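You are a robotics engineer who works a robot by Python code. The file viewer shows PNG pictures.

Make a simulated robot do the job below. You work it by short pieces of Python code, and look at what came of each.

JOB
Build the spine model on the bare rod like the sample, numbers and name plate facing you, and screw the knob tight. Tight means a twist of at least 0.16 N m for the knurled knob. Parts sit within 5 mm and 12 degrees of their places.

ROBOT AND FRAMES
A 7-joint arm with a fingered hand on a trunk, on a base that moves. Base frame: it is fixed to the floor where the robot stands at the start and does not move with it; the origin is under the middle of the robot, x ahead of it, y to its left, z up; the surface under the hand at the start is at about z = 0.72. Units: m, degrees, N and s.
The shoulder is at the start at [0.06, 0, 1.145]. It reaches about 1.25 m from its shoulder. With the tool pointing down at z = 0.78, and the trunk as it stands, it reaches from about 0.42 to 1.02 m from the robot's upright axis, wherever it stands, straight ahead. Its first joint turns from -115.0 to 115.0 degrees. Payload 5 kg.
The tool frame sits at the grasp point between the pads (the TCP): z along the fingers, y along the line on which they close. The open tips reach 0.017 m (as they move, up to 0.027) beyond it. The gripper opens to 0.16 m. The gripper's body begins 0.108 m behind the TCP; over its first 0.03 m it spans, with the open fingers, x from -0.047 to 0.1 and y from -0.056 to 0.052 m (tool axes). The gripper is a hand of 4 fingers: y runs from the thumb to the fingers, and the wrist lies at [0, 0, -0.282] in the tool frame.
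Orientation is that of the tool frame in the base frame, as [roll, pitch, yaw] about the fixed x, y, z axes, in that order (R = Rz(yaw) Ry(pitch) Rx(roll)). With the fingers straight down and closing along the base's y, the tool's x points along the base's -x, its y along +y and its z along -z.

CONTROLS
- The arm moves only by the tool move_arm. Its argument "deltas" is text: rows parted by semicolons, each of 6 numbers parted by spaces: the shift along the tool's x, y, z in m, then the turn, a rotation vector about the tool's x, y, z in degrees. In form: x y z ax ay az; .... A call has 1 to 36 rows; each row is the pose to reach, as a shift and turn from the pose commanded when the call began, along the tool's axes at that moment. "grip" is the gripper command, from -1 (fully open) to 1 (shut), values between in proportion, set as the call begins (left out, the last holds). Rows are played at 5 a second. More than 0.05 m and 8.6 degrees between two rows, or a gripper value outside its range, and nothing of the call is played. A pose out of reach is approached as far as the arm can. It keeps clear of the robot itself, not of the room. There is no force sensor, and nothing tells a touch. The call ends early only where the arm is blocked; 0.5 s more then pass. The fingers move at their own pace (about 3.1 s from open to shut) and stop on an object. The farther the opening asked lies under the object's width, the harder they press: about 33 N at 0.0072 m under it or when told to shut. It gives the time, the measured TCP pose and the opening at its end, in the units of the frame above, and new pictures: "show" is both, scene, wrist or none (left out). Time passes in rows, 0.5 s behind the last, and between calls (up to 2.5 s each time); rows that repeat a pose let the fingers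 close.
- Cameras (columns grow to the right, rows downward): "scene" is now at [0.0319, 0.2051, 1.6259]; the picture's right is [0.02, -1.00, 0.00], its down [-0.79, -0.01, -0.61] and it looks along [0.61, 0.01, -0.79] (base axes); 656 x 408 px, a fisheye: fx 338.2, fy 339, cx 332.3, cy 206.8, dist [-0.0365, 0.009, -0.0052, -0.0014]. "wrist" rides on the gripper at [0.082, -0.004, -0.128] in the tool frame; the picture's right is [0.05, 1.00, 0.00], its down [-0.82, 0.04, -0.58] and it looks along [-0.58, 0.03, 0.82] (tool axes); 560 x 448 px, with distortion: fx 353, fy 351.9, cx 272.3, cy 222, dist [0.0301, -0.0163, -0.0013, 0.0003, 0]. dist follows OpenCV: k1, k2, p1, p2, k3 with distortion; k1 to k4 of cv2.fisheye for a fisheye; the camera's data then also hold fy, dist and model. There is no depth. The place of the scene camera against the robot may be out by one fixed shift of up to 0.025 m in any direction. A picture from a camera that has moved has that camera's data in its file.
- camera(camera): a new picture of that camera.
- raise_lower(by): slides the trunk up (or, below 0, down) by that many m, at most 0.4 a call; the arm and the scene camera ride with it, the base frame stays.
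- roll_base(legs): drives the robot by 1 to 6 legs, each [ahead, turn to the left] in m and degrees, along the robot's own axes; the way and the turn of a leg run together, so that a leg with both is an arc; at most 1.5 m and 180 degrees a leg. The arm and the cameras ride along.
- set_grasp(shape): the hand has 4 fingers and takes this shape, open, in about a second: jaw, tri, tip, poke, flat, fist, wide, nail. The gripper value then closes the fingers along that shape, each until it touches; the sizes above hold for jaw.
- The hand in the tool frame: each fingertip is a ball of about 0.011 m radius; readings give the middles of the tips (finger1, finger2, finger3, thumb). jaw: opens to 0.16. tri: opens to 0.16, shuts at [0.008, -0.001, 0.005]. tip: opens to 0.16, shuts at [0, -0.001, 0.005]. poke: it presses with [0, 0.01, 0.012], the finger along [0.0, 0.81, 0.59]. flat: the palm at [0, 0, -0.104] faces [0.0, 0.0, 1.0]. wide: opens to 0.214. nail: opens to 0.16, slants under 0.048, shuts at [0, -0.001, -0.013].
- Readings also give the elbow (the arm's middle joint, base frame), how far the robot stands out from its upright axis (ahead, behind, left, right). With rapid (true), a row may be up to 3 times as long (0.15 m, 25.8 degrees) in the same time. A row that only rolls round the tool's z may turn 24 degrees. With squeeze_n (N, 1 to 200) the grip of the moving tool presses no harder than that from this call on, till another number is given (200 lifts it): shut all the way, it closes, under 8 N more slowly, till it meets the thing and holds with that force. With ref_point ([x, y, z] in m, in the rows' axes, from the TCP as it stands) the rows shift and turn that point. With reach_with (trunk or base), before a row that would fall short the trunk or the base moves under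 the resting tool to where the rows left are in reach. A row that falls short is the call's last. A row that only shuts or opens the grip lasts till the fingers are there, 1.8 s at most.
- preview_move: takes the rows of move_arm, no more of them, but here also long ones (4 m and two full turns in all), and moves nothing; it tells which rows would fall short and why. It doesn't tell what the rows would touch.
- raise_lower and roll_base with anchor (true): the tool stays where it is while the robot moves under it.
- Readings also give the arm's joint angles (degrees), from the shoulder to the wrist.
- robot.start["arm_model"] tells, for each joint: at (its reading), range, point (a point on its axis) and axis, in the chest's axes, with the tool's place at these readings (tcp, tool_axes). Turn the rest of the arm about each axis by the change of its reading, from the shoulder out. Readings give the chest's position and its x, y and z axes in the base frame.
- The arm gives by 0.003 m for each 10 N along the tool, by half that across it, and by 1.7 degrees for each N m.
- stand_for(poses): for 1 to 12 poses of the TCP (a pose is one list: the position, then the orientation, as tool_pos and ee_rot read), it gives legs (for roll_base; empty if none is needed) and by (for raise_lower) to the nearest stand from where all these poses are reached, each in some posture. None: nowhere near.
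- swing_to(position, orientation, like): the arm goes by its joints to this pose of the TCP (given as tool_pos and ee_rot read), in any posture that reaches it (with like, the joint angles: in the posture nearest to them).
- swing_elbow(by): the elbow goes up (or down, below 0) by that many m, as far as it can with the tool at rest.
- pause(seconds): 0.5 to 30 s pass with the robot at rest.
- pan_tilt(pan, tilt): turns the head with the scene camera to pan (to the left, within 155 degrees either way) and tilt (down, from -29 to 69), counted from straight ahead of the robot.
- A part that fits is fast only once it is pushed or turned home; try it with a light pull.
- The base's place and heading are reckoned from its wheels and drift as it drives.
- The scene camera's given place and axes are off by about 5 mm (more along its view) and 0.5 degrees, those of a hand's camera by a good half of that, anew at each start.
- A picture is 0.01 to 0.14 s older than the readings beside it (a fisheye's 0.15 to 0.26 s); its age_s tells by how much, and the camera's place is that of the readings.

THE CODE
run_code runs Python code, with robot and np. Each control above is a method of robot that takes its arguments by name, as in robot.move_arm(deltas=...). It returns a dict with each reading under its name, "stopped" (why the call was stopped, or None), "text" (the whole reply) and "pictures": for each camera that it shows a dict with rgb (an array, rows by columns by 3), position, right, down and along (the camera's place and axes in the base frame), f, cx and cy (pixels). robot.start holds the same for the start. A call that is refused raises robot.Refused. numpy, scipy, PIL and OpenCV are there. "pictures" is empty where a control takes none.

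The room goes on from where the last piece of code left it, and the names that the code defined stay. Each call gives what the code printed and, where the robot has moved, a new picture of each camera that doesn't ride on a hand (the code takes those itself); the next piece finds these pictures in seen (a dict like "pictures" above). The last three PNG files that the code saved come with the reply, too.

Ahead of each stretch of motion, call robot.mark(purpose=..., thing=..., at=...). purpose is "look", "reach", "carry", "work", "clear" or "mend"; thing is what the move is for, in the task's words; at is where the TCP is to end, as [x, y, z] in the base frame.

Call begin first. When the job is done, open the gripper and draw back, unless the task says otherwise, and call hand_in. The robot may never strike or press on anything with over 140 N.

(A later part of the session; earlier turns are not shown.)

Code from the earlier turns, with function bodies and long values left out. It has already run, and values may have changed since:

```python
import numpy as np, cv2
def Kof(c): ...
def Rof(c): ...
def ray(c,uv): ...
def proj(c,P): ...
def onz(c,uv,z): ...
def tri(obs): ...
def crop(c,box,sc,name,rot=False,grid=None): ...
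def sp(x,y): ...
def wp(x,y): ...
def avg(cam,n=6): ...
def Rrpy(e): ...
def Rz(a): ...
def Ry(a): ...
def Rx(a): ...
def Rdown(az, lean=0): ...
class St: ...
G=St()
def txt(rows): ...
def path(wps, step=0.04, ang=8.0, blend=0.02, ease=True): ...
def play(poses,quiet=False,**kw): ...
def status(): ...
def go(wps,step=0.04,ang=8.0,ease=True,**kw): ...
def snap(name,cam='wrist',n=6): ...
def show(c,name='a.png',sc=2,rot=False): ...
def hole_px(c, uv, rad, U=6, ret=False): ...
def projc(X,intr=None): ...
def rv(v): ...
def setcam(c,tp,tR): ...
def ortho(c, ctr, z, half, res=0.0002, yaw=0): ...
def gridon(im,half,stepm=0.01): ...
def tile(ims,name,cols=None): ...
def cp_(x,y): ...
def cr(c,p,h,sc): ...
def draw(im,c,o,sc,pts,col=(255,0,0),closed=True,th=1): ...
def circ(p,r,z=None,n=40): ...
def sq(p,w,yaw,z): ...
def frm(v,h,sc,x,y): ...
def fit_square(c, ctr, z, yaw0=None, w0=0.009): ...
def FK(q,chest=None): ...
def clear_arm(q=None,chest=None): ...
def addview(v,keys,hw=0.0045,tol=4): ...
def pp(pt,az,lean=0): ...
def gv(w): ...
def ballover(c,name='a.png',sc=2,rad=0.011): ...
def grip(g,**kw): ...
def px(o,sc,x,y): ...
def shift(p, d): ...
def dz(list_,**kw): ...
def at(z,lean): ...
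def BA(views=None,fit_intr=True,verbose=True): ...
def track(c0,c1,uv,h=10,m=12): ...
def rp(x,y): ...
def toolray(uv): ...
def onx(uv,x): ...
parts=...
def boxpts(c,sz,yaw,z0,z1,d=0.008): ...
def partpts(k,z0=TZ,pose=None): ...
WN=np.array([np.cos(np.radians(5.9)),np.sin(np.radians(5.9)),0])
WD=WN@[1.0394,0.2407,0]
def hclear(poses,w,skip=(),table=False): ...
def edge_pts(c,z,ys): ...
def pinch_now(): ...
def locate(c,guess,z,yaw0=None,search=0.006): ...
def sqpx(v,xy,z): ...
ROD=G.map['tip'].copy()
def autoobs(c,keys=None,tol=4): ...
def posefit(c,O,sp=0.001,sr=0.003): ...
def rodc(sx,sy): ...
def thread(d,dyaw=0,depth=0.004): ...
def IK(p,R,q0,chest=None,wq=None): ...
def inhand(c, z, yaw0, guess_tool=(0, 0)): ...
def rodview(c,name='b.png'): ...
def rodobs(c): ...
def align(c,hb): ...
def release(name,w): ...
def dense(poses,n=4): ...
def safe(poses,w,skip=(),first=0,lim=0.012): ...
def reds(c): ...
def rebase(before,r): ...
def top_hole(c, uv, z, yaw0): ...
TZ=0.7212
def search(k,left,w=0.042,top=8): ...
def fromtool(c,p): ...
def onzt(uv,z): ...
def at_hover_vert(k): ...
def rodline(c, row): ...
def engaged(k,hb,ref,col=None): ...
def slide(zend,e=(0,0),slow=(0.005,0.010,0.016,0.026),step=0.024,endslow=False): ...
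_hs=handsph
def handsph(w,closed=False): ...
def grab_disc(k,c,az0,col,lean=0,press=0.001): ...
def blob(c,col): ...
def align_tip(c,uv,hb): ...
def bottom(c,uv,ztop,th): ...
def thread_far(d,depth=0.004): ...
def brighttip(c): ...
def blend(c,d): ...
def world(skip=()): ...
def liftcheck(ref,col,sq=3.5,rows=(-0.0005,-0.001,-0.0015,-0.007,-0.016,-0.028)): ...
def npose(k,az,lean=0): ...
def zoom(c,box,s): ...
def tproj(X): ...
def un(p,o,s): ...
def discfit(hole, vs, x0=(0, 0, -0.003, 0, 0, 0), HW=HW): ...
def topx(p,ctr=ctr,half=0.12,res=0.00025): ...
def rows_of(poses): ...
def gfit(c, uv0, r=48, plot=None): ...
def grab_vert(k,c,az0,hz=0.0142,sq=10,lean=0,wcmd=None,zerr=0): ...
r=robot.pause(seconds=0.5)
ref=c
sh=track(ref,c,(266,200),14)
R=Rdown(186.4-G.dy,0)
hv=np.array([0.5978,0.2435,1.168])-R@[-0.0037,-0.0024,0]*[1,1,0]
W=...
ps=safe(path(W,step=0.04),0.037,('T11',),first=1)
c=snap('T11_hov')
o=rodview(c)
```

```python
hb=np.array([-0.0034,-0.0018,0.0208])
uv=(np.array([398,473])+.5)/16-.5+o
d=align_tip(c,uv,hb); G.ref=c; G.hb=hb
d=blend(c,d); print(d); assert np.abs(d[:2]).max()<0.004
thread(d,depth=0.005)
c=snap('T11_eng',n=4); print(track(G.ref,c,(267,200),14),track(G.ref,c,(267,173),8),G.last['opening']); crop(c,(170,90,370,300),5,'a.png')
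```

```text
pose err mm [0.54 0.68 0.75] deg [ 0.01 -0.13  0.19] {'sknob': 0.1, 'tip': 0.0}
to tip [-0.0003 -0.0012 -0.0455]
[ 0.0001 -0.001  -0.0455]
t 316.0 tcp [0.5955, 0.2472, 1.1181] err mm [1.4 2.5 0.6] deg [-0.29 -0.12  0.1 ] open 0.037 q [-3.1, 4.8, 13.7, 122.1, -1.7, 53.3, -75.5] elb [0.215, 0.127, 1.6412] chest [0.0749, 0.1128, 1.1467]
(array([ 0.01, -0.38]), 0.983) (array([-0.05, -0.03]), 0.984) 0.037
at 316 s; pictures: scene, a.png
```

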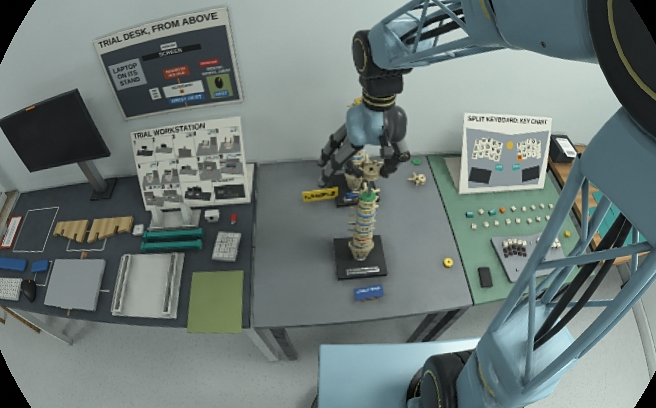

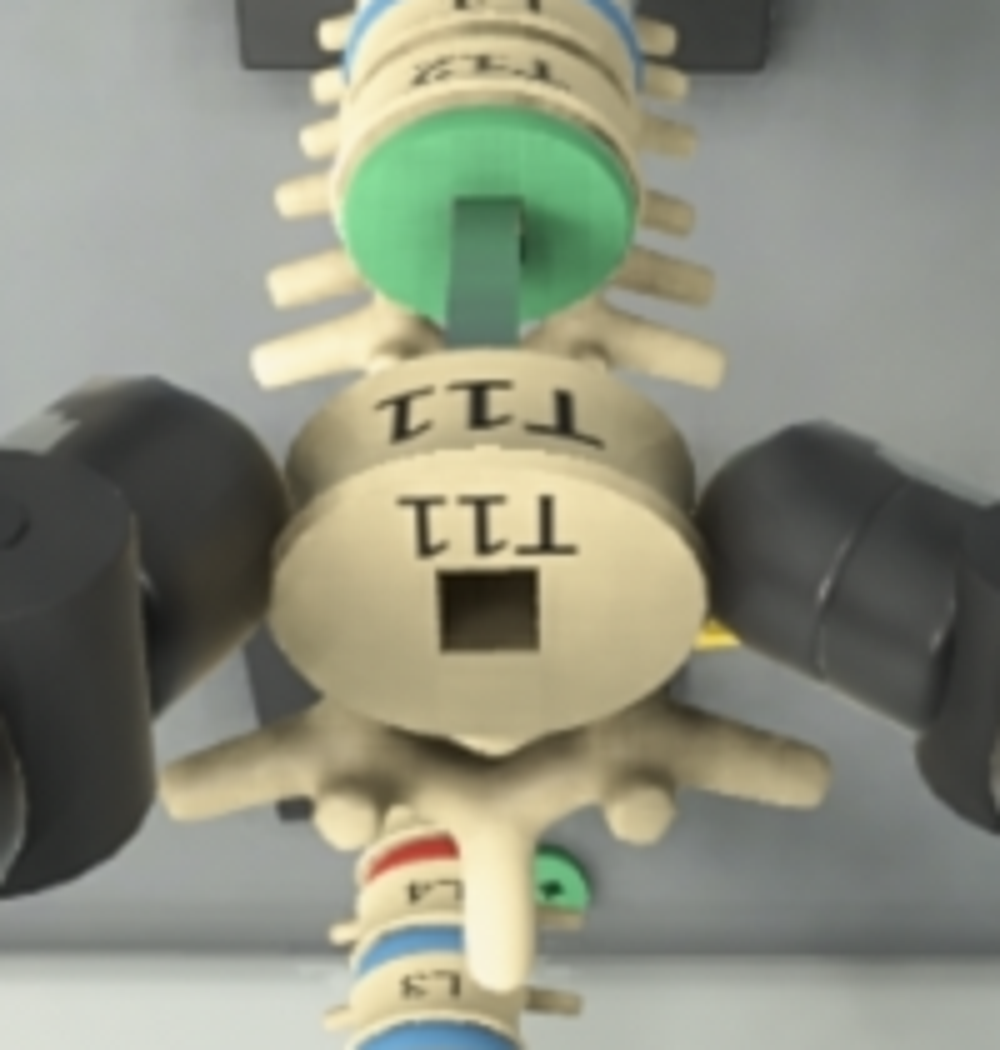

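```python
slide(1.088,(0.0001,-0.0007),slow=(0.004,0.009,0.014,0.021))
c=snap('T11_mid',n=3); sh=track(G.ref,c,(267,173),8); print(sh,G.last['opening'])
if np.abs(sh[0]).max()<3:
    slide(1.0555,(0,0),slow=(0.012,),endslow=True)
    c=snap('T11_dn',n=3); print(track(G.ref,c,(267,173),8),G.last['opening'])
    robot.mark(purpose='clear',thing='vertebra T11',at=G.p.round(4).tolist())
    grip(gv(0.056)); c=snap('T11_rel',n=4); print(track(G.pics['T11_dn'],c,(267,173),8)); G.stack=1.0545
show(c,'a.png')
```

```text
t 317.3 tcp [0.5955, 0.2461, 1.0878] err mm [ 1.3  2.1 -0.2] deg [-0.2  -0.01 -0.  ] open 0.0373 q [-3.3, 6.9, 13.7, 124.0, -2.4, 49.5, -74.9] elb [0.2346, 0.131, 1.6325] chest [0.0749, 0.1128, 1.1467]
(array([-3.45,  3.07]), 0.923) 0.0373
at 317 s; pictures: scene, a.png
```

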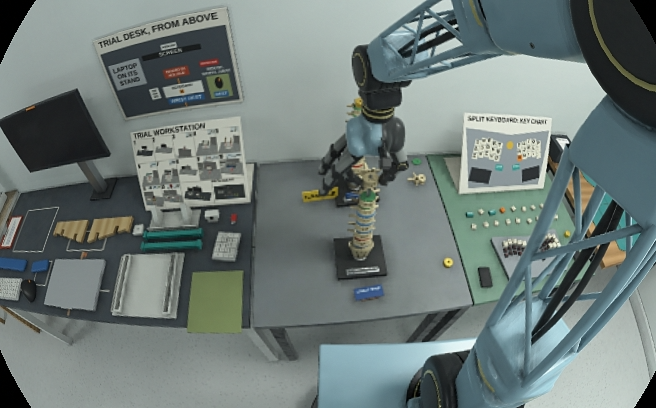

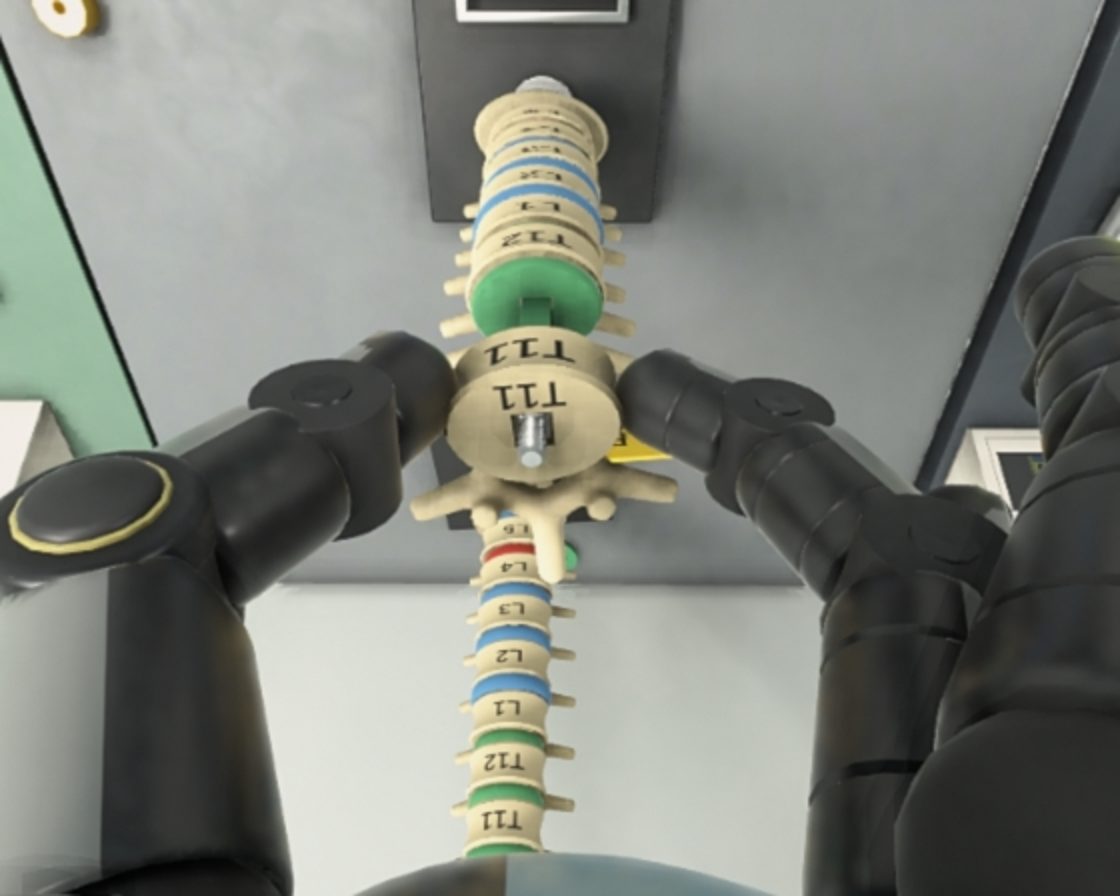

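```python
slide(1.0555,(0.0002,-0.0005),slow=(0.005,0.013),endslow=True)
c=snap('T11_dn',n=3); print(track(G.pics['T11_mid'],c,(264,176),8),G.last['opening']); show(c,'b.png')
robot.mark(purpose='clear',thing='vertebra T11',at=G.p.round(4).tolist())
grip(gv(0.056)); c=snap('T11_rel',n=4); print(track(G.pics['T11_dn'],c,(264,176),8)); G.stack=1.0545
show(c,'a.png')
```

```text
t 318.8 tcp [0.5963, 0.2458, 1.0552] err mm [ 1.9  2.3 -0.3] deg [-0.2  -0.01  0.1 ] open 0.0355 q [-3.5, 9.4, 13.5, 125.7, -3.3, 45.2, -74.1] elb [0.2581, 0.1297, 1.6313] chest [0.0746, 0.1129, 1.1467]
(array([ 1.37, -0.7 ]), 0.951) 0.0355
t 320.3 open 0.0555 [0.0, 0.0393, 0.0064] [-0.0003, -0.0409, 0.0047] None
(array([ 2.23, -8.39]), 0.929)
at 320 s; pictures: scene, b.png, a.png
```

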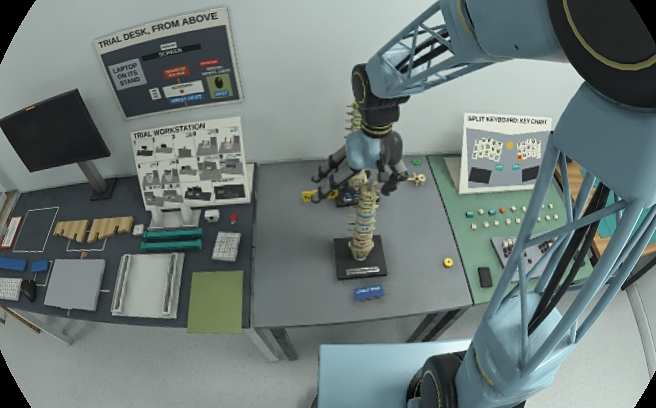

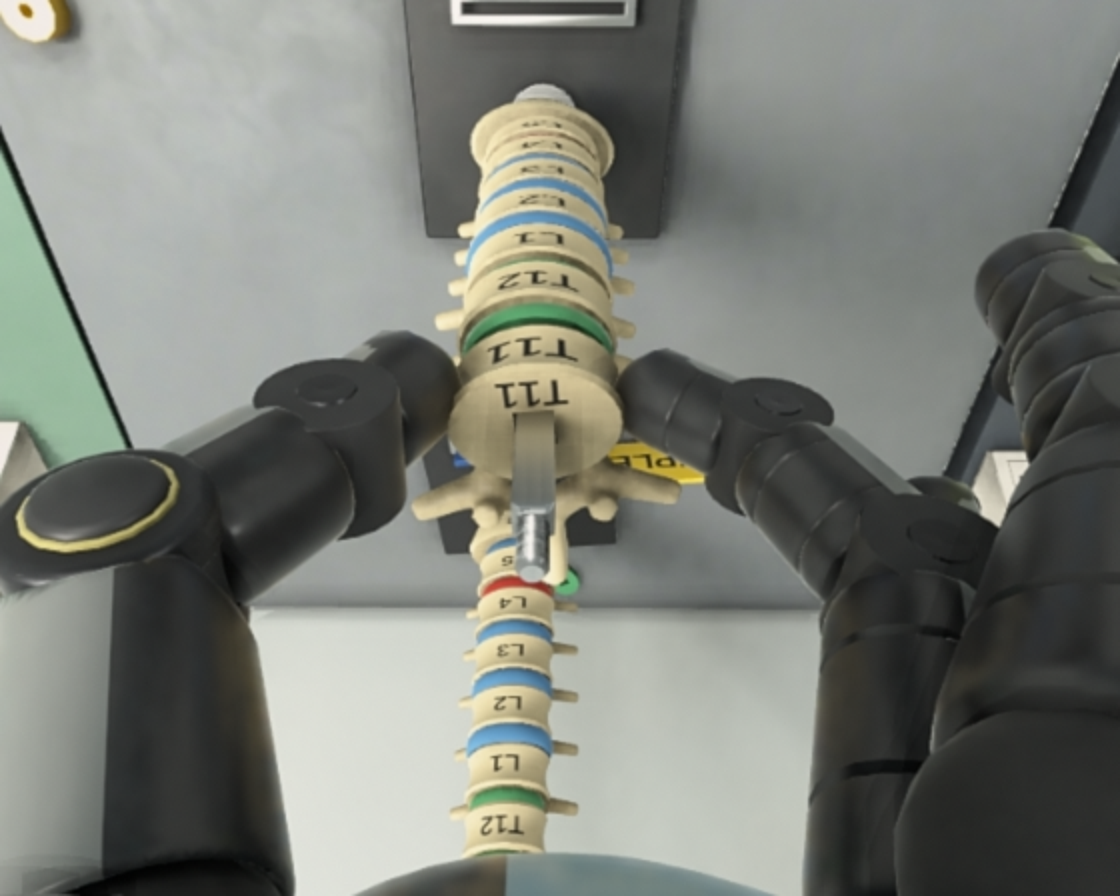

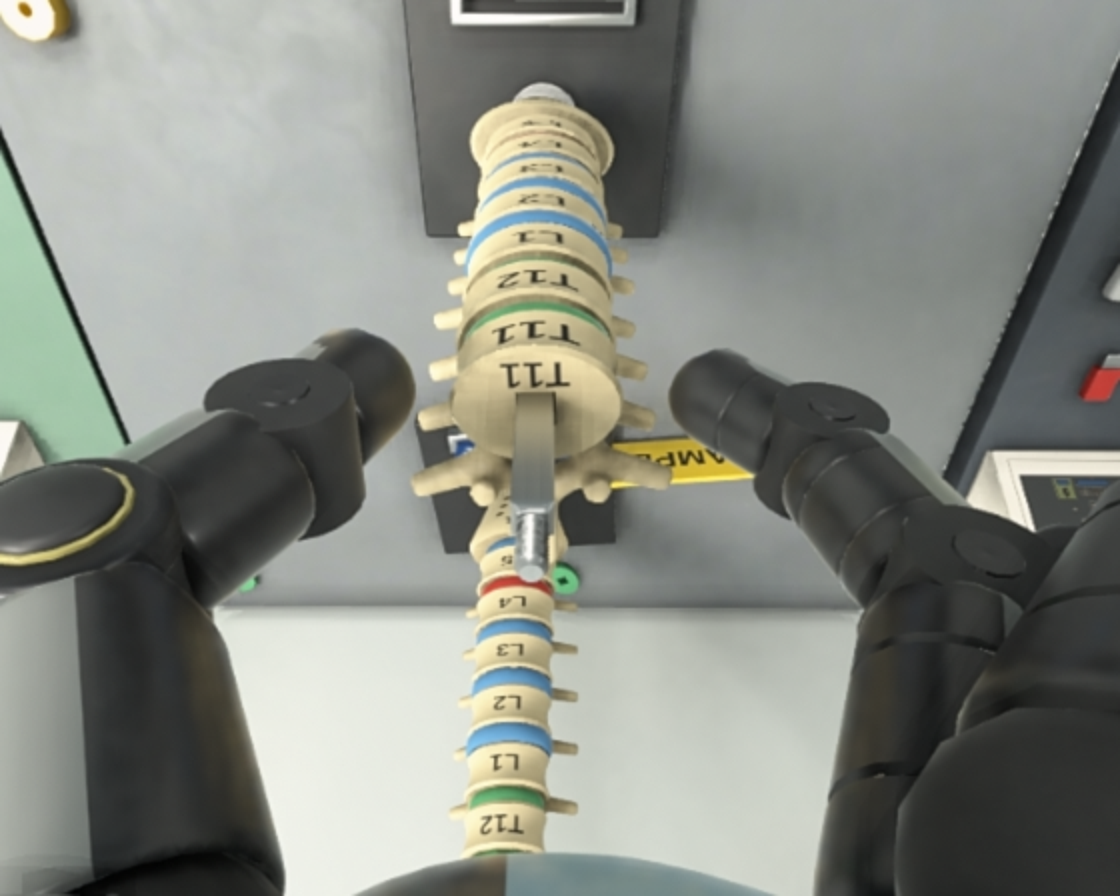

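```python
setcam(c,c['cp'],c['cR'])
for z in (1.050,1.052,1.054,1.056): print(z,proj(c,ROD*[1,1,0]+[0,0,z]+Rz(6.4)@[-0.004,0,0])*2,proj(c,ROD)*2)
G.nail=False
gH=G.map['gH'].copy(); TH=np.array([0,-0.0903,0.0059])
def tpose(pt,az,roll=3,lean=0,z=TZ+0.008+0.0115):
    R=Rdown(az,lean)@Rx(-roll); return np.array([pt[0],pt[1],z])-R@TH,R
p,R=tpose(gH,205); print(p,(p+R@[0,0.09,0.006]))
for az in (195,200,205,210,215,220):
    for lean in (0,5):
        p,R=tpose(gH,az,3,lean); q,e=IK(p,R,[-18,60,10,70,-10,45,-90]); print(az,lean,hclear([(p,R)],0.16,('gH',)),clear_arm(q),q.round())
G.nail=True
for pt in ((0.95,0.38),(0.94,0.39),(0.935,0.40),(0.93,0.42)):
    for az in (200,210,220):
        R=Rdown(az); p=np.array([pt[0],pt[1],TZ]); q,e=IK(p,R,[-18,60,10,70,-10,45,-90]); print(pt,az,hclear([(p,R)],0.038,('gH',)),clear_arm(q))
```

```text
1.05 [[542.1893 391.6804]] [[542.0633 578.3035]]
1.052 [[542.1807 396.4202]] [[542.0633 578.3035]]
1.054 [[542.1719 401.2605]] [[542.0633 578.3035]]
1.056 [[542.163  406.2046]] [[542.0633 578.3035]]
[0.9493 0.3854 0.7513] [0.9111 0.4672 0.75  ]
195 0 [(-0.008, 'wall'), (0.034, 'sample'), (0.088, 'sign')] {'rod': 0.076, 'sample': -0.009} [-13.  70.  10.  58.  -8.  52. -84.]
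195 5 [(0.005, 'wall'), (0.028, 'sample'), (0.076, 'sign')] {'rod': 0.087, 'sample': -0.006} [-12.  67.  10.  65.  -9.  44. -83.]
200 0 [(0.0, 'wall'), (0.034, 'sample'), (0.072, 'sign')] {'rod': 0.079, 'sample': -0.009} [-13.  69.  10.  60.  -8.  52. -89.]
200 5 [(0.012, 'wall'), (0.021, 'sample'), (0.067, 'sign')] {'rod': 0.089, 'sample': -0.008} [-12.  66.  10.  67.  -9.  43. -88.]
205 0 [(0.008, 'wall'), (0.028, 'sample'), (0.056, 'sign')] {'rod': 0.082, 'sample': -0.009} [-13.  68.  10.  62.  -8.  51. -93.]
205 5 [(0.014, 'sample'), (0.02, 'wall'), (0.051, 'sign')] {'rod': 0.09, 'sample': -0.009} [-12.  66.  10.  68.  -8.  42. -94.]
210 0 [(0.017, 'wall'), (0.02, 'sample'), (0.039, 'sign')] {'rod': 0.085, 'sample': -0.009} [-12.  68.  10.  64.  -8.  50. -98.]
210 5 [(0.008, 'sample'), (0.028, 'wall'), (0.035, 'sign')] {'rod': 0.092, 'sample': -0.011} [-12.  65.  10.  70.  -7.  42. -99.]
215 0 [(0.014, 'sample'), (0.022, 'sign'), (0.023, 'wall')] {'rod': 0.087, 'sample': -0.01} [ -12.   67.   10.   65.   -8.   50. -103.]
215 5 [(0.001, 'sample'), (0.018, 'sign'), (0.026, 'wall')] {'rod': 0.093, 'sample': -0.014} [ -11.   64.   10.   71.   -7.   41. -105.]
220 0 [(0.004, 'sign'), (0.009, 'sample'), (0.024, 'wall')] {'rod': 0.089, 'sample': -0.011} [ -12.   66.   10.   67.   -9.   49. -108.]
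220 5 [(-0.006, 'sample'), (0.001, 'sign'), (0.025, 'wall')] {'rod': 0.094, 'sample': -0.017} [ -11.   64.   10.   72.   -6.   41. -110.]
(0.95, 0.38) 200 [(0.009, 'wall'), (0.018, 'sample'), (0.055, 'sign')] {'rod': 0.066, 'sample': -0.001}
(0.95, 0.38) 210 [(0.012, 'wall'), (0.022, 'sample'), (0.045, 'sign')] {'rod': 0.066, 'sample': -0.001}
(0.95, 0.38) 220 [(0.007, 'sample'), (0.01, 'wall'), (0.025, 'sign')] {'rod': 0.066, 'sample': -0.001}
(0.94, 0.39) 200 [(0.01, 'sample'), (0.018, 'wall'), (0.052, 'sign')] {'rod': 0.069, 'sample': 0.01}
(0.94, 0.39) 210 [(0.017, 'sample'), (0.021, 'wall'), (0.04, 'sign')] {'rod': 0.069, 'sample': 0.01}
(0.94, 0.39) 220 [(0.019, 'wall'), (0.021, 'sample'), (0.023, 'sign')] {'rod': 0.069, 'sample': 0.01}
(0.935, 0.4) 200 [(0.008, 'sample'), (0.022, 'wall'), (0.051, 'sign')] {'rod': 0.07, 'sample': 0.019}
(0.935, 0.4) 210 [(0.016, 'sample'), (0.025, 'wall'), (0.04, 'sign')] {'rod': 0.07, 'sample': 0.019}
(0.935, 0.4) 220 [(0.023, 'wall'), (0.024, 'sample'), (0.025, 'sign')] {'rod': 0.07, 'sample': 0.019}
(0.93, 0.42) 200 [(0.012, 'sample'), (0.025, 'wall'), (0.051, 'sign')] {'rod': 0.07, 'sample': 0.036}
(0.93, 0.42) 210 [(0.021, 'sample'), (0.028, 'wall'), (0.046, 'sign')] {'rod': 0.07, 'sample': 0.036}
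(0.93, 0.42) 220 [(0.026, 'wall'), (0.031, 'sample'), (0.033, 'sign')] {'rod': 0.07, 'sample': 0.036}
at 320 s; pictures: none, as the robot has not moved
```

```python
G.stack=1.053
robot.mark(purpose='reach',thing='green disc behind the sample',at=[0.925,0.404,0.735])
r=robot.set_grasp(shape='wide'); G.last=r; print(r['opening'],r['fingertips'])
c=snap('wide',n=2); ballover(c)
```

```text
0.1705 [[0.0295, 0.1189, -0.0123], [-0.0006, 0.1165, -0.0101], [-0.03, 0.1185, -0.0123], [-0.0004, -0.1136, -0.0117]]
at 321 s; pictures: scene, a.png
```

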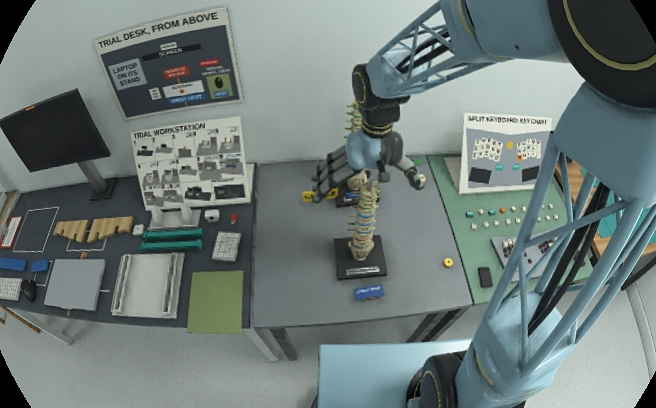

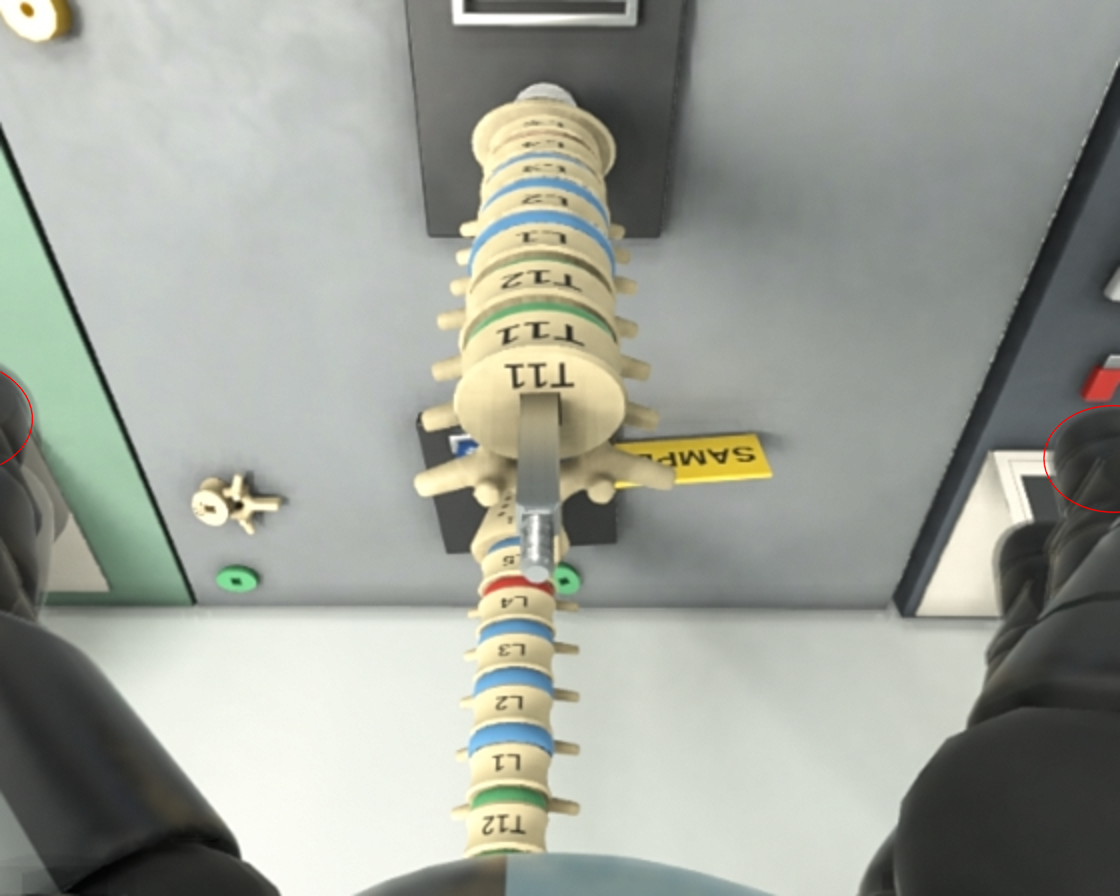

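```python
r=robot.pause(seconds=0.5) if False else None
_hs2=handsph
def handsph(w,closed=False):
    if w<0.2: return _hs2(w,closed)
    S=[]
    def seg(a,b,r0,r1,n=6):
        for t in np.linspace(0,1,n): S.append(np.r_[np.array(a)*(1-t)+np.array(b)*t,r0+(r1-r0)*t])
    seg((0,-0.119,-0.013),(0,-0.105,-0.05),0.0125,0.015); seg((0,-0.105,-0.05),(0,-0.035,-0.1),0.015,0.016,8)
    for x in(-0.03,0,0.03): seg((x,0.119,-0.012),(x,0.098,-0.052),0.011,0.013); seg((x,0.098,-0.052),(x,0.035,-0.1),0.013,0.014,8)
    return np.vstack([np.array(S),_hs(0.16)[-15:]])
TH=np.array([0,-0.119,-0.013])
for az in (205,210,215,220):
    p,R=tpose(gH,az,2); q,e=IK(p,R,[-18,60,12,70,-10,45,-90]); print(az,p,hclear([(p,R)],0.21,('gH',)),clear_arm(q),q.round())
for pt in ((0.935,0.41),(0.94,0.405)):
  for az in (220,224,228):
    p,R=tpose(pt,az,2); print(pt,az,hclear([(p,R)],0.21,('gH',)))
G.nail=True
for az in (210,218,226,234): print(az,hclear([(np.array([0.935,0.41,TZ]),Rdown(az))],0.038,('gH',)))
p,R=tpose(gH,212,2)
W=[(G.p+[0,0,0.10],G.R),(np.array([0.72,0.43,1.12]),Rdown(200)),(np.array([0.86,0.45,0.93]),R),(p+[-0.01,0.012,0.10],R),(p+[0,0,0.035],R)]
ps=path(W,step=0.04); d=dense(ps); print(hclear(d[8:],0.21,('gH',)),len(ps))
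q=np.array(G.last['joint angles']); out=[]
for pp_,Rr in ps: q,e=IK(pp_,Rr,q); out.append(clear_arm(q))
print([(o['rod'],o['sample']) for o in out])
print(robot.preview_move(deltas=txt(rows_of(ps)))['text'])
```

```text
205 [0.9368 0.4122 0.7319] [(0.019, 'wall'), (0.033, 'sample'), (0.056, 'sign')] {'rod': 0.072, 'sample': 0.018} [-14.  70.  12.  62. -12.  50. -89.]
210 [0.9276 0.4074 0.7319] [(0.03, 'wall'), (0.033, 'sample'), (0.039, 'sign')] {'rod': 0.076, 'sample': 0.017} [-14.  69.  12.  65. -12.  48. -94.]
215 [0.9188 0.4018 0.7319] [(0.021, 'sign'), (0.033, 'sample'), (0.033, 'wall')] {'rod': 0.079, 'sample': 0.017} [-13.  68.  12.  67. -13.  47. -98.]
220 [0.9105 0.3954 0.7319] [(0.004, 'sign'), (0.029, 'sample'), (0.033, 'wall')] {'rod': 0.081, 'sample': 0.015} [ -13.   67.   12.   69.  -13.   46. -103.]
(0.935, 0.41) 220 [(0.01, 'boardL'), (0.051, 'sample'), (0.059, 'sign')]
(0.935, 0.41) 224 [(0.025, 'boardL'), (0.051, 'sample'), (0.058, 'sign')]
(0.935, 0.41) 228 [(0.04, 'boardL'), (0.051, 'sample'), (0.058, 'sign')]
(0.94, 0.405) 220 [(0.01, 'boardL'), (0.046, 'sample'), (0.058, 'sign')]
(0.94, 0.405) 224 [(0.025, 'boardL'), (0.046, 'sample'), (0.058, 'sign')]
(0.94, 0.405) 228 [(0.04, 'boardL'), (0.046, 'sample'), (0.056, 'sign')]
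210 [(0.021, 'sample'), (0.024, 'wall'), (0.045, 'sign')]
218 [(0.023, 'wall'), (0.028, 'sample'), (0.034, 'sign')]
226 [(0.021, 'sign'), (0.021, 'wall'), (0.032, 'sample')]
234 [(0.007, 'sign'), (0.02, 'wall'), (0.022, 'sample')]
[(0.029, 'sample'), (0.033, 'wall'), (0.043, 'sign')] 21
[(0.019, 0.21), (0.053, 0.22), (0.089, 0.234), (0.103, 0.229), (0.107, 0.21), (0.119, 0.195), (0.138, 0.184), (0.161, 0.179), (0.187, 0.177), (0.198, 0.162), (0.202, 0.14), (0.211, 0.122), (0.226, 0.111), (0.223, 0.105), (0.204, 0.101), (0.185, 0.094), (0.164, 0.083), (0.143, 0.062), (0.122, 0.039), (0.103, 0.023), (0.096, 0.018)]
every row is in reach
fingertips at the last pose, as now bent (base frame): [[0.838, 0.49, 0.784], [0.864, 0.505, 0.783], [0.89, 0.521, 0.783], [0.988, 0.306, 0.778]]
at 321 s; pictures: scene
```

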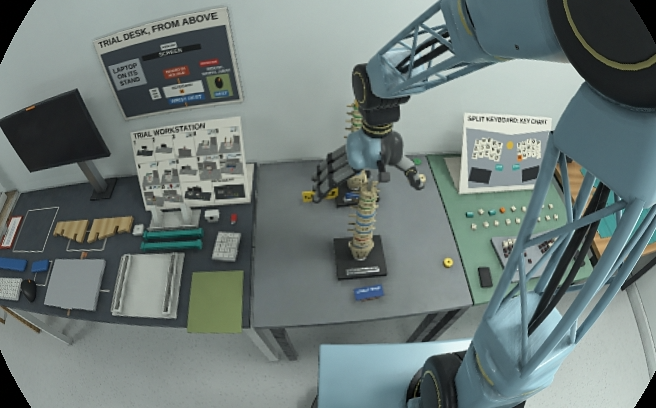

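```python
p,R=tpose(gH,211,2)
W=[(G.p+[0,0,0.10],G.R),(np.array([0.72,0.43,1.12]),Rdown(200)),(np.array([0.87,0.455,0.93]),R),(p+[-0.005,0.014,0.10],R),(p+[0,0,0.035],R)]
ps=safe(path(W,step=0.04),0.21,('gH',),first=2,lim=0.02)
play(ps)
c=snap('gH_h'); ballover(c); print(c['tips'],G.last['opening'],clear_arm())
```

```text
clear [(0.031, 'sample'), (0.032, 'wall'), (0.046, 'sign')] rows 21
t 326.1 tcp [0.9273, 0.4065, 0.7681] err mm [1.5 0.2 1.2] deg [ 0.09  0.05 -0.1 ] open 0.2137 q [-11.0, 66.1, 16.4, 65.9, -16.9, 50.6, -92.0] elb [0.5952, 0.2141, 1.3097] chest [0.075, 0.1129, 1.1467]
[[0.0295, 0.1189, -0.0123], [0.0004, 0.1176, -0.0115], [-0.03, 0.1185, -0.0123], [0.0, -0.1192, -0.0157]] 0.2137 {'rod': 0.094, 'sample': 0.013}
at 326 s; pictures: scene, a.png
```

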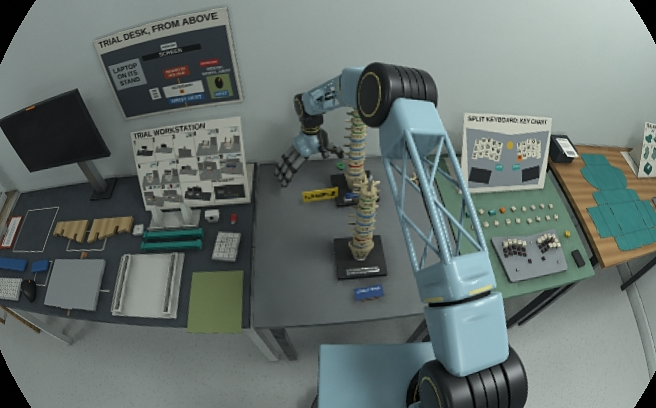

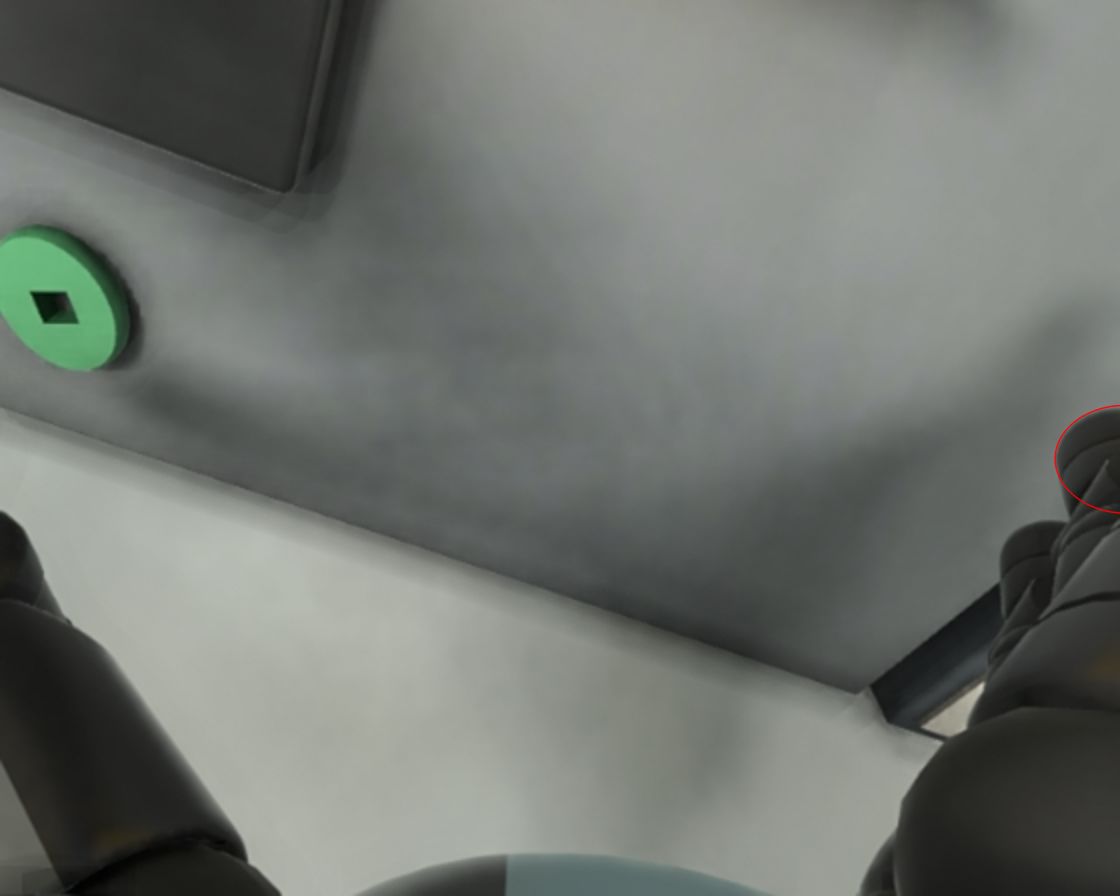

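```python
for ze in (0,0.002,0.004,0.006,0.008):
    p,y,w=locate(c,gH,TZ+0.008-ze,31); setcam(c,c['cp'],c['cR'])
    corner=onz(c,[[143.5,95]],0.742-ze)[0]
    edge=onz(c,np.array([[0,408],[430,550],[857,692]])/2,TZ-ze)
    print(ze,p,round(y,1),round(w,2),'corner',corner,'edge',edge@WN-WD)
print(gH,G.map['sFL'], 'thumb',G.p+G.R@np.array(c['tips'][3]))
tile([gridon(ortho(c,gH,TZ+0.008-0.004,0.04,0.0001),0.04)],'a.png')
```

```text
0 [0.9853 0.3035 0.7292] 32.7 8.38 corner [0.9226 0.3411 0.742 ] edge [-0.0024 -0.0035 -0.0056]
0.002 [0.9868 0.3029 0.7272] 32.7 8.48 corner [0.9234 0.3409 0.74  ] edge [-0.0005 -0.0017 -0.0037]
0.004 [0.9883 0.3022 0.7252] 32.7 8.57 corner [0.9242 0.3406 0.738 ] edge [ 0.0014  0.0002 -0.0019]
0.006 [0.9898 0.3016 0.7232] 32.7 8.66 corner [0.925  0.3404 0.736 ] edge [ 0.0033  0.0021 -0.    ]
0.008 [0.9913 0.3009 0.7212] 32.7 8.76 corner [0.9258 0.3402 0.734 ] edge [0.0052 0.004  0.0018]
[0.9872 0.304  0.7295] [0.9193 0.3398 0.7452] thumb [0.9874 0.3037 0.7784]
at 326 s; pictures: a.png
```

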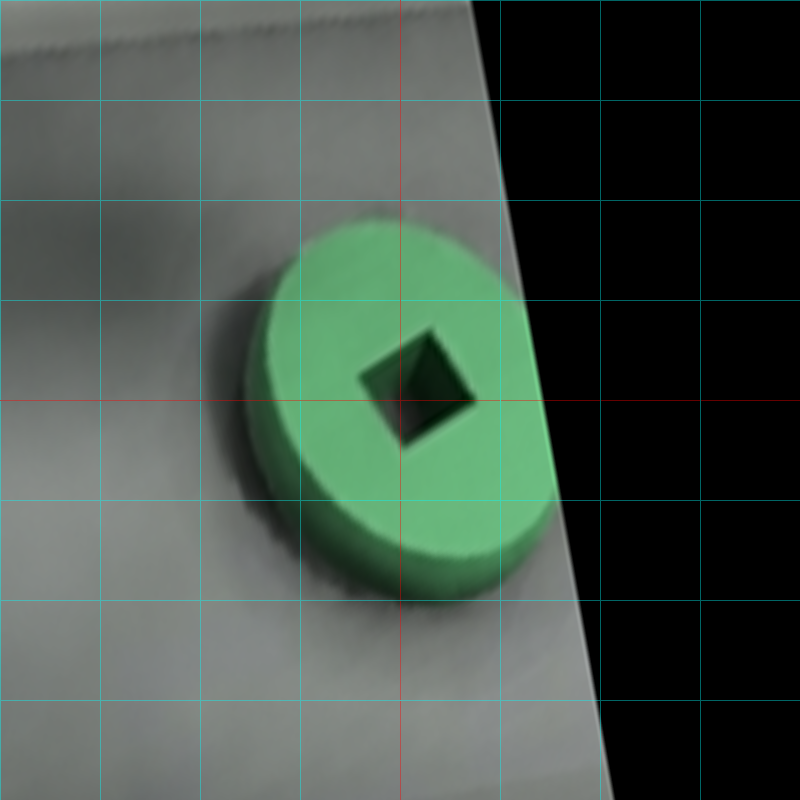

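```python
TH=np.array([0,-0.1192,-0.0157])
p,R=tpose((0.989,0.3019),211,2,z=0.7335)
robot.mark(purpose='reach',thing='green disc behind the sample',at=p.round(4).tolist())
L=G.p[2]-p[2]; print(L)
play([(G.p+(p-G.p)*[f,f,0]+[0,0,-z],R) for f,z in((0.6,0.2*L),(1,0.55*L),(1,L-0.008),(1,L-0.003),(1,L))])
c=snap('gH_on',n=4); ballover(c); print(c['tips'],clear_arm())
```

```text
0.04489137533359766
t 327.3 tcp [0.9304, 0.4067, 0.7246] err mm [3.  2.2 2.6] deg [-0.55 -0.44 -0.3 ] open 0.2137 q [-11.7, 69.6, 15.5, 64.4, -17.8, 48.3, -91.4] elb [0.6048, 0.2232, 1.2799] chest [0.0748, 0.1129, 1.1468]
[[0.0295, 0.1189, -0.0123], [0.0004, 0.1176, -0.0115], [-0.03, 0.1185, -0.0123], [0.0004, -0.1218, -0.0168]] {'rod': 0.07, 'sample': 0.013}
at 327 s; pictures: scene, a.png
```

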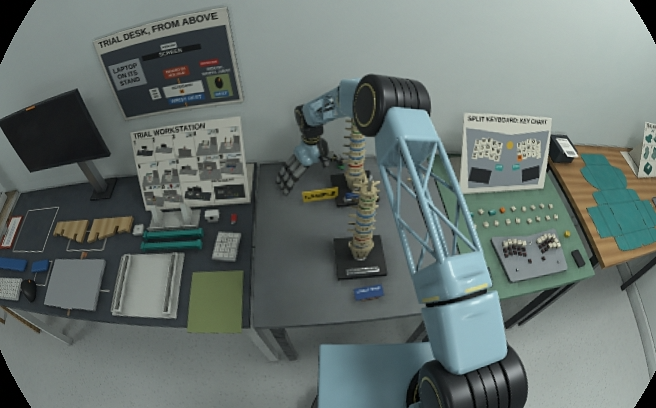

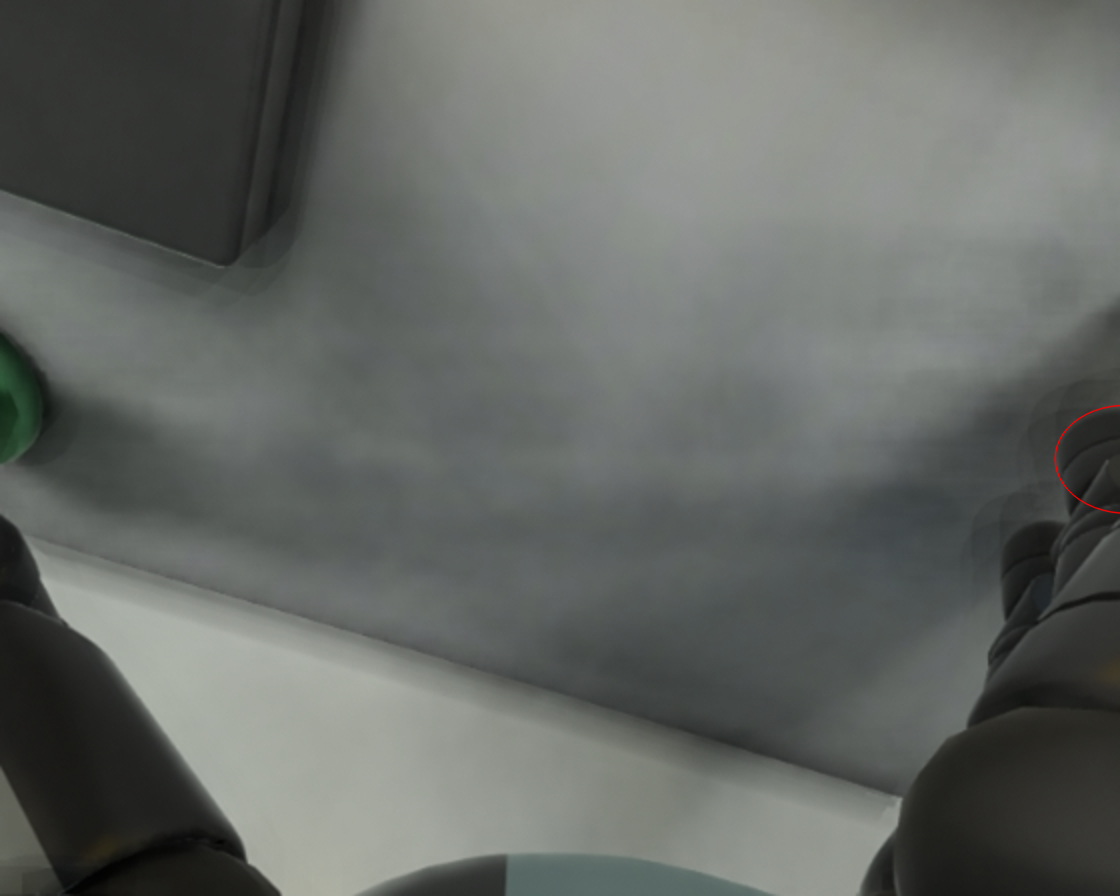

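```python
a0=np.array([0.989,0.3019]); a1=np.array([0.936,0.408])
def dragpose(f): return tpose(a0+(a1-a0)*f,211+14*f,2,z=0.7333)
robot.mark(purpose='work',thing='green disc behind the sample',at=dragpose(1)[0].round(4).tolist())
print(hclear([dragpose(f) for f in np.linspace(0,1,11)],0.21,('gH',)))
play([dragpose(f) for f in (0.03,0.09,0.17,0.26)])
c=snap('gH_d1',n=2); ballover(c); print(c['tips'])
```

```text
[(0.018, 'sample'), (0.025, 'boardL'), (0.029, 'sign')]
t 328.5 tcp [0.9098, 0.4295, 0.7244] err mm [2.6 1.6 2.6] deg [-0.46 -0.56  0.16] open 0.2137 q [-13.1, 68.6, 16.0, 67.1, -18.8, 46.9, -92.4] elb [0.6012, 0.2336, 1.285] chest [0.0748, 0.1127, 1.1467]
[[0.0295, 0.1189, -0.0123], [0.0004, 0.1176, -0.0115], [-0.03, 0.1185, -0.0123], [-0.0007, -0.1197, -0.0164]]
at 329 s; pictures: scene, a.png
```

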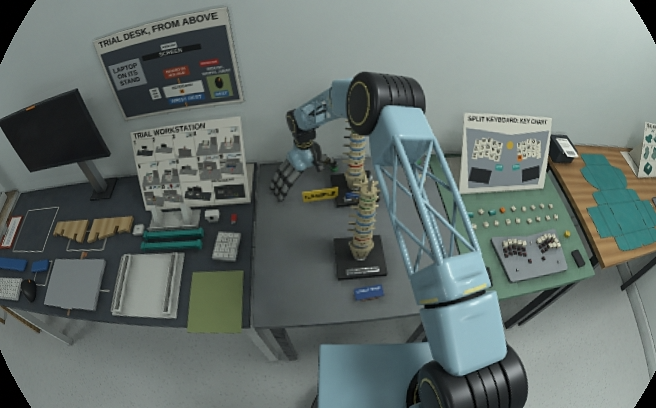

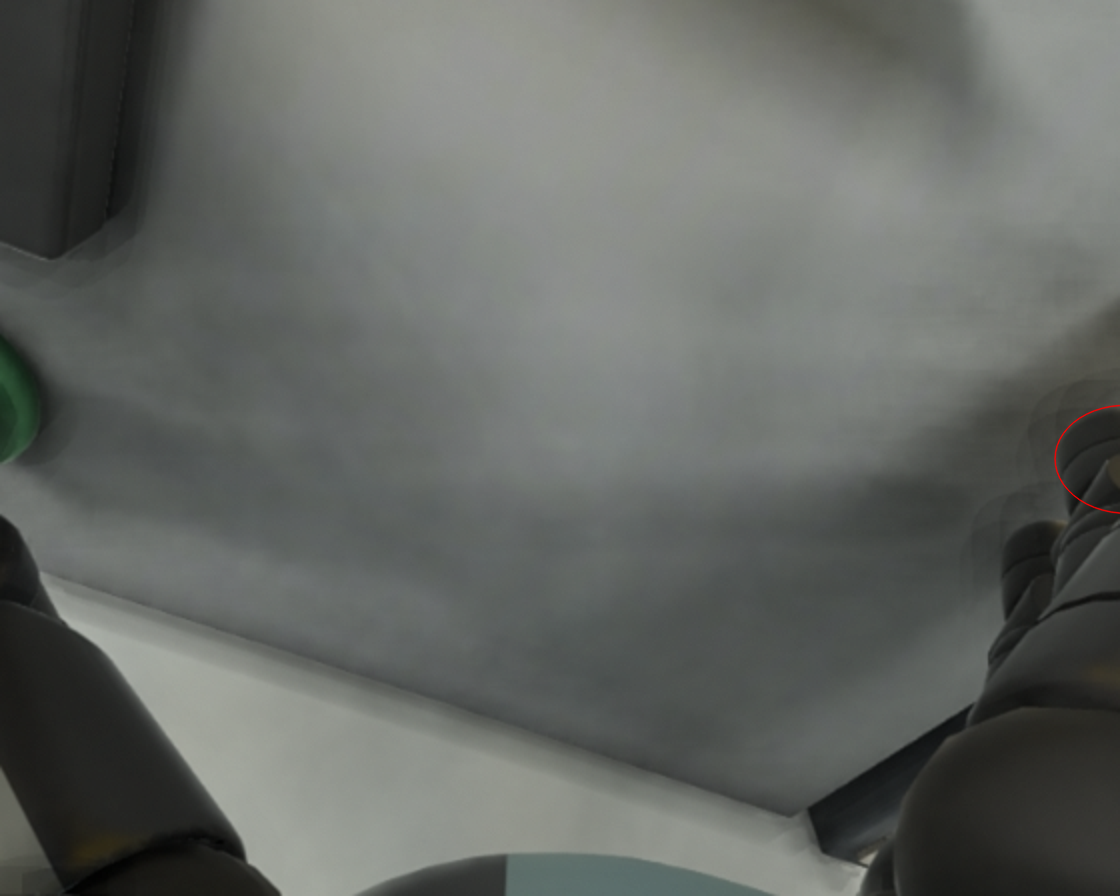

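```python
play([dragpose(f) for f in (0.32,0.42,0.54,0.66,0.78,0.89,0.96,1.0)])
c=snap('gH_d2',n=2); print(c['tips'])
robot.mark(purpose='reach',thing='green disc',at=[0.936,0.408,TZ])
dz([-0.006,-0.02,-0.036,-0.042])
c=snap('gH_d3',n=4); ballover(c)
print(locate(c,a1,TZ+0.008-0.005,40))
```

```text
t 330.6 tcp [0.8547, 0.4933, 0.7228] err mm [3.3 0.7 1. ] deg [-0.64 -0.63 -0.3 ] open 0.2137 q [-18.0, 66.6, 16.5, 72.3, -20.6, 44.4, -94.7] elb [0.584, 0.272, 1.3073] chest [0.0759, 0.1139, 1.1473]
[[0.0295, 0.1189, -0.0123], [0.0004, 0.1176, -0.0115], [-0.03, 0.1185, -0.0123], [0.0005, -0.1187, -0.0163]]
t 331.8 tcp [0.8525, 0.4925, 0.7655] err mm [ 1.1 -0.1  1.7] deg [-0.14  0.   -0.1 ] open 0.2137 q [-16.8, 63.2, 18.0, 73.9, -19.8, 46.5, -95.6] elb [0.5755, 0.2628, 1.3354] chest [0.076, 0.1141, 1.1472]
(array([0.9375, 0.4088, 0.7242]), np.float64(45.619595321931044), np.float64(8.741123853879419))
at 332 s; pictures: scene, a.png
```

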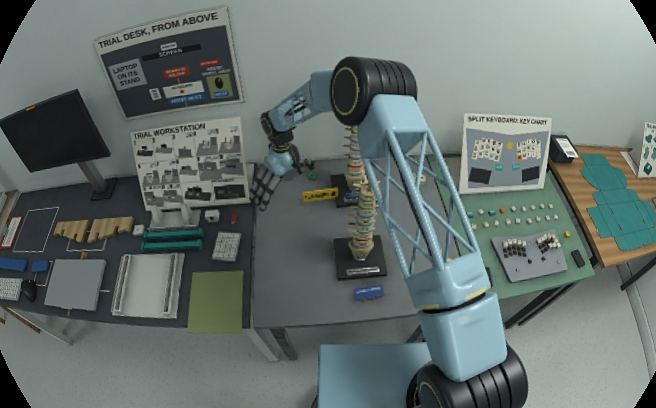

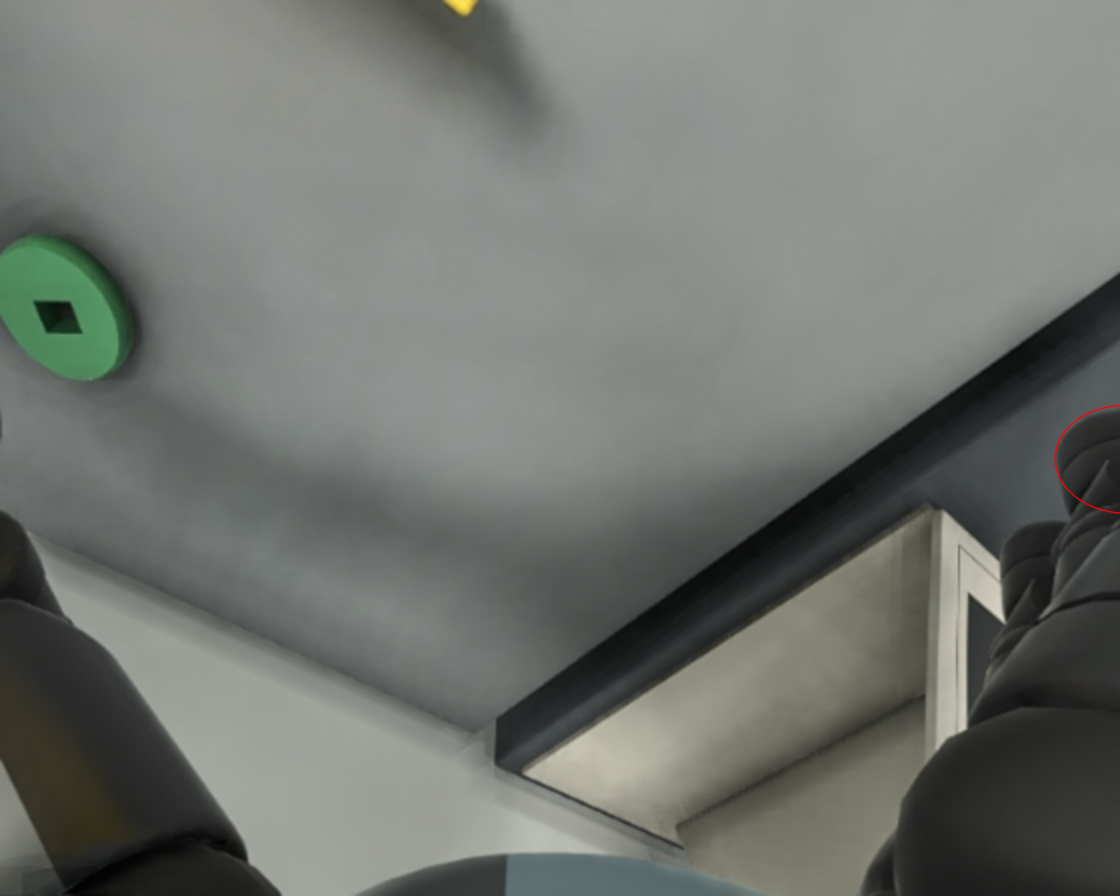

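```python
G.map['gH']=np.array([0.9372,0.409,TZ+0.008]); parts['gH']=(0.9372,0.409,45.6,0.018,0.0134,0.008); G.nail=True
tp,R=npose('gH',225.6)
r=robot.set_grasp(shape='nail'); G.last=r
ps=path([(tp+[0,0,0.036],R)],step=0.014)
d=dense(ps); print(len(ps),hclear(d[:20],0.12,('gH',)),hclear(d,0.07,('gH',)),hclear([(tp,R)],0.038,('gH',)))
play(ps,grip=gv(0.039))
c=snap('gH_h2'); ballover(c); print(locate(c,G.map['gH'],TZ+0.008,225),locate(c,G.map['gH'],TZ+0.008-0.005,225),c['tips'],gfit(c,(268,161)),clear_arm())
```

```text
10 [(0.043, 'boardL'), (0.044, 'sample'), (0.05, 'sign')] [(0.02, 'wall'), (0.024, 'sign'), (0.033, 'sample')] [(0.02, 'wall'), (0.023, 'sign'), (0.033, 'sample')]
t 335.2 tcp [0.9382, 0.4118, 0.7569] err mm [ 2.4  1.4 -0.3] deg [-0.07 -0.07  0.  ] open 0.0479 q [-11.4, 68.0, 17.7, 63.7, -21.3, 51.2, -103.5] elb [0.6016, 0.2227, 1.2935] chest [0.0762, 0.1139, 1.1472]
(array([0.935 , 0.4072, 0.7292]), np.float64(225.73826683245647), np.float64(8.652527180307342)) (array([0.9367, 0.409 , 0.7242]), np.float64(225.74606704040983), np.float64(8.909925925679131)) [[0.0299, 0.1243, -0.0149], [0.0004, 0.03, -0.012], [-0.0302, 0.1237, -0.0147], [-0.0001, -0.0347, -0.0129]] [268.75 162.94  56.49  71.95   2.66] {'rod': 0.086, 'sample': 0.02}
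at 335 s; pictures: scene, a.png
```

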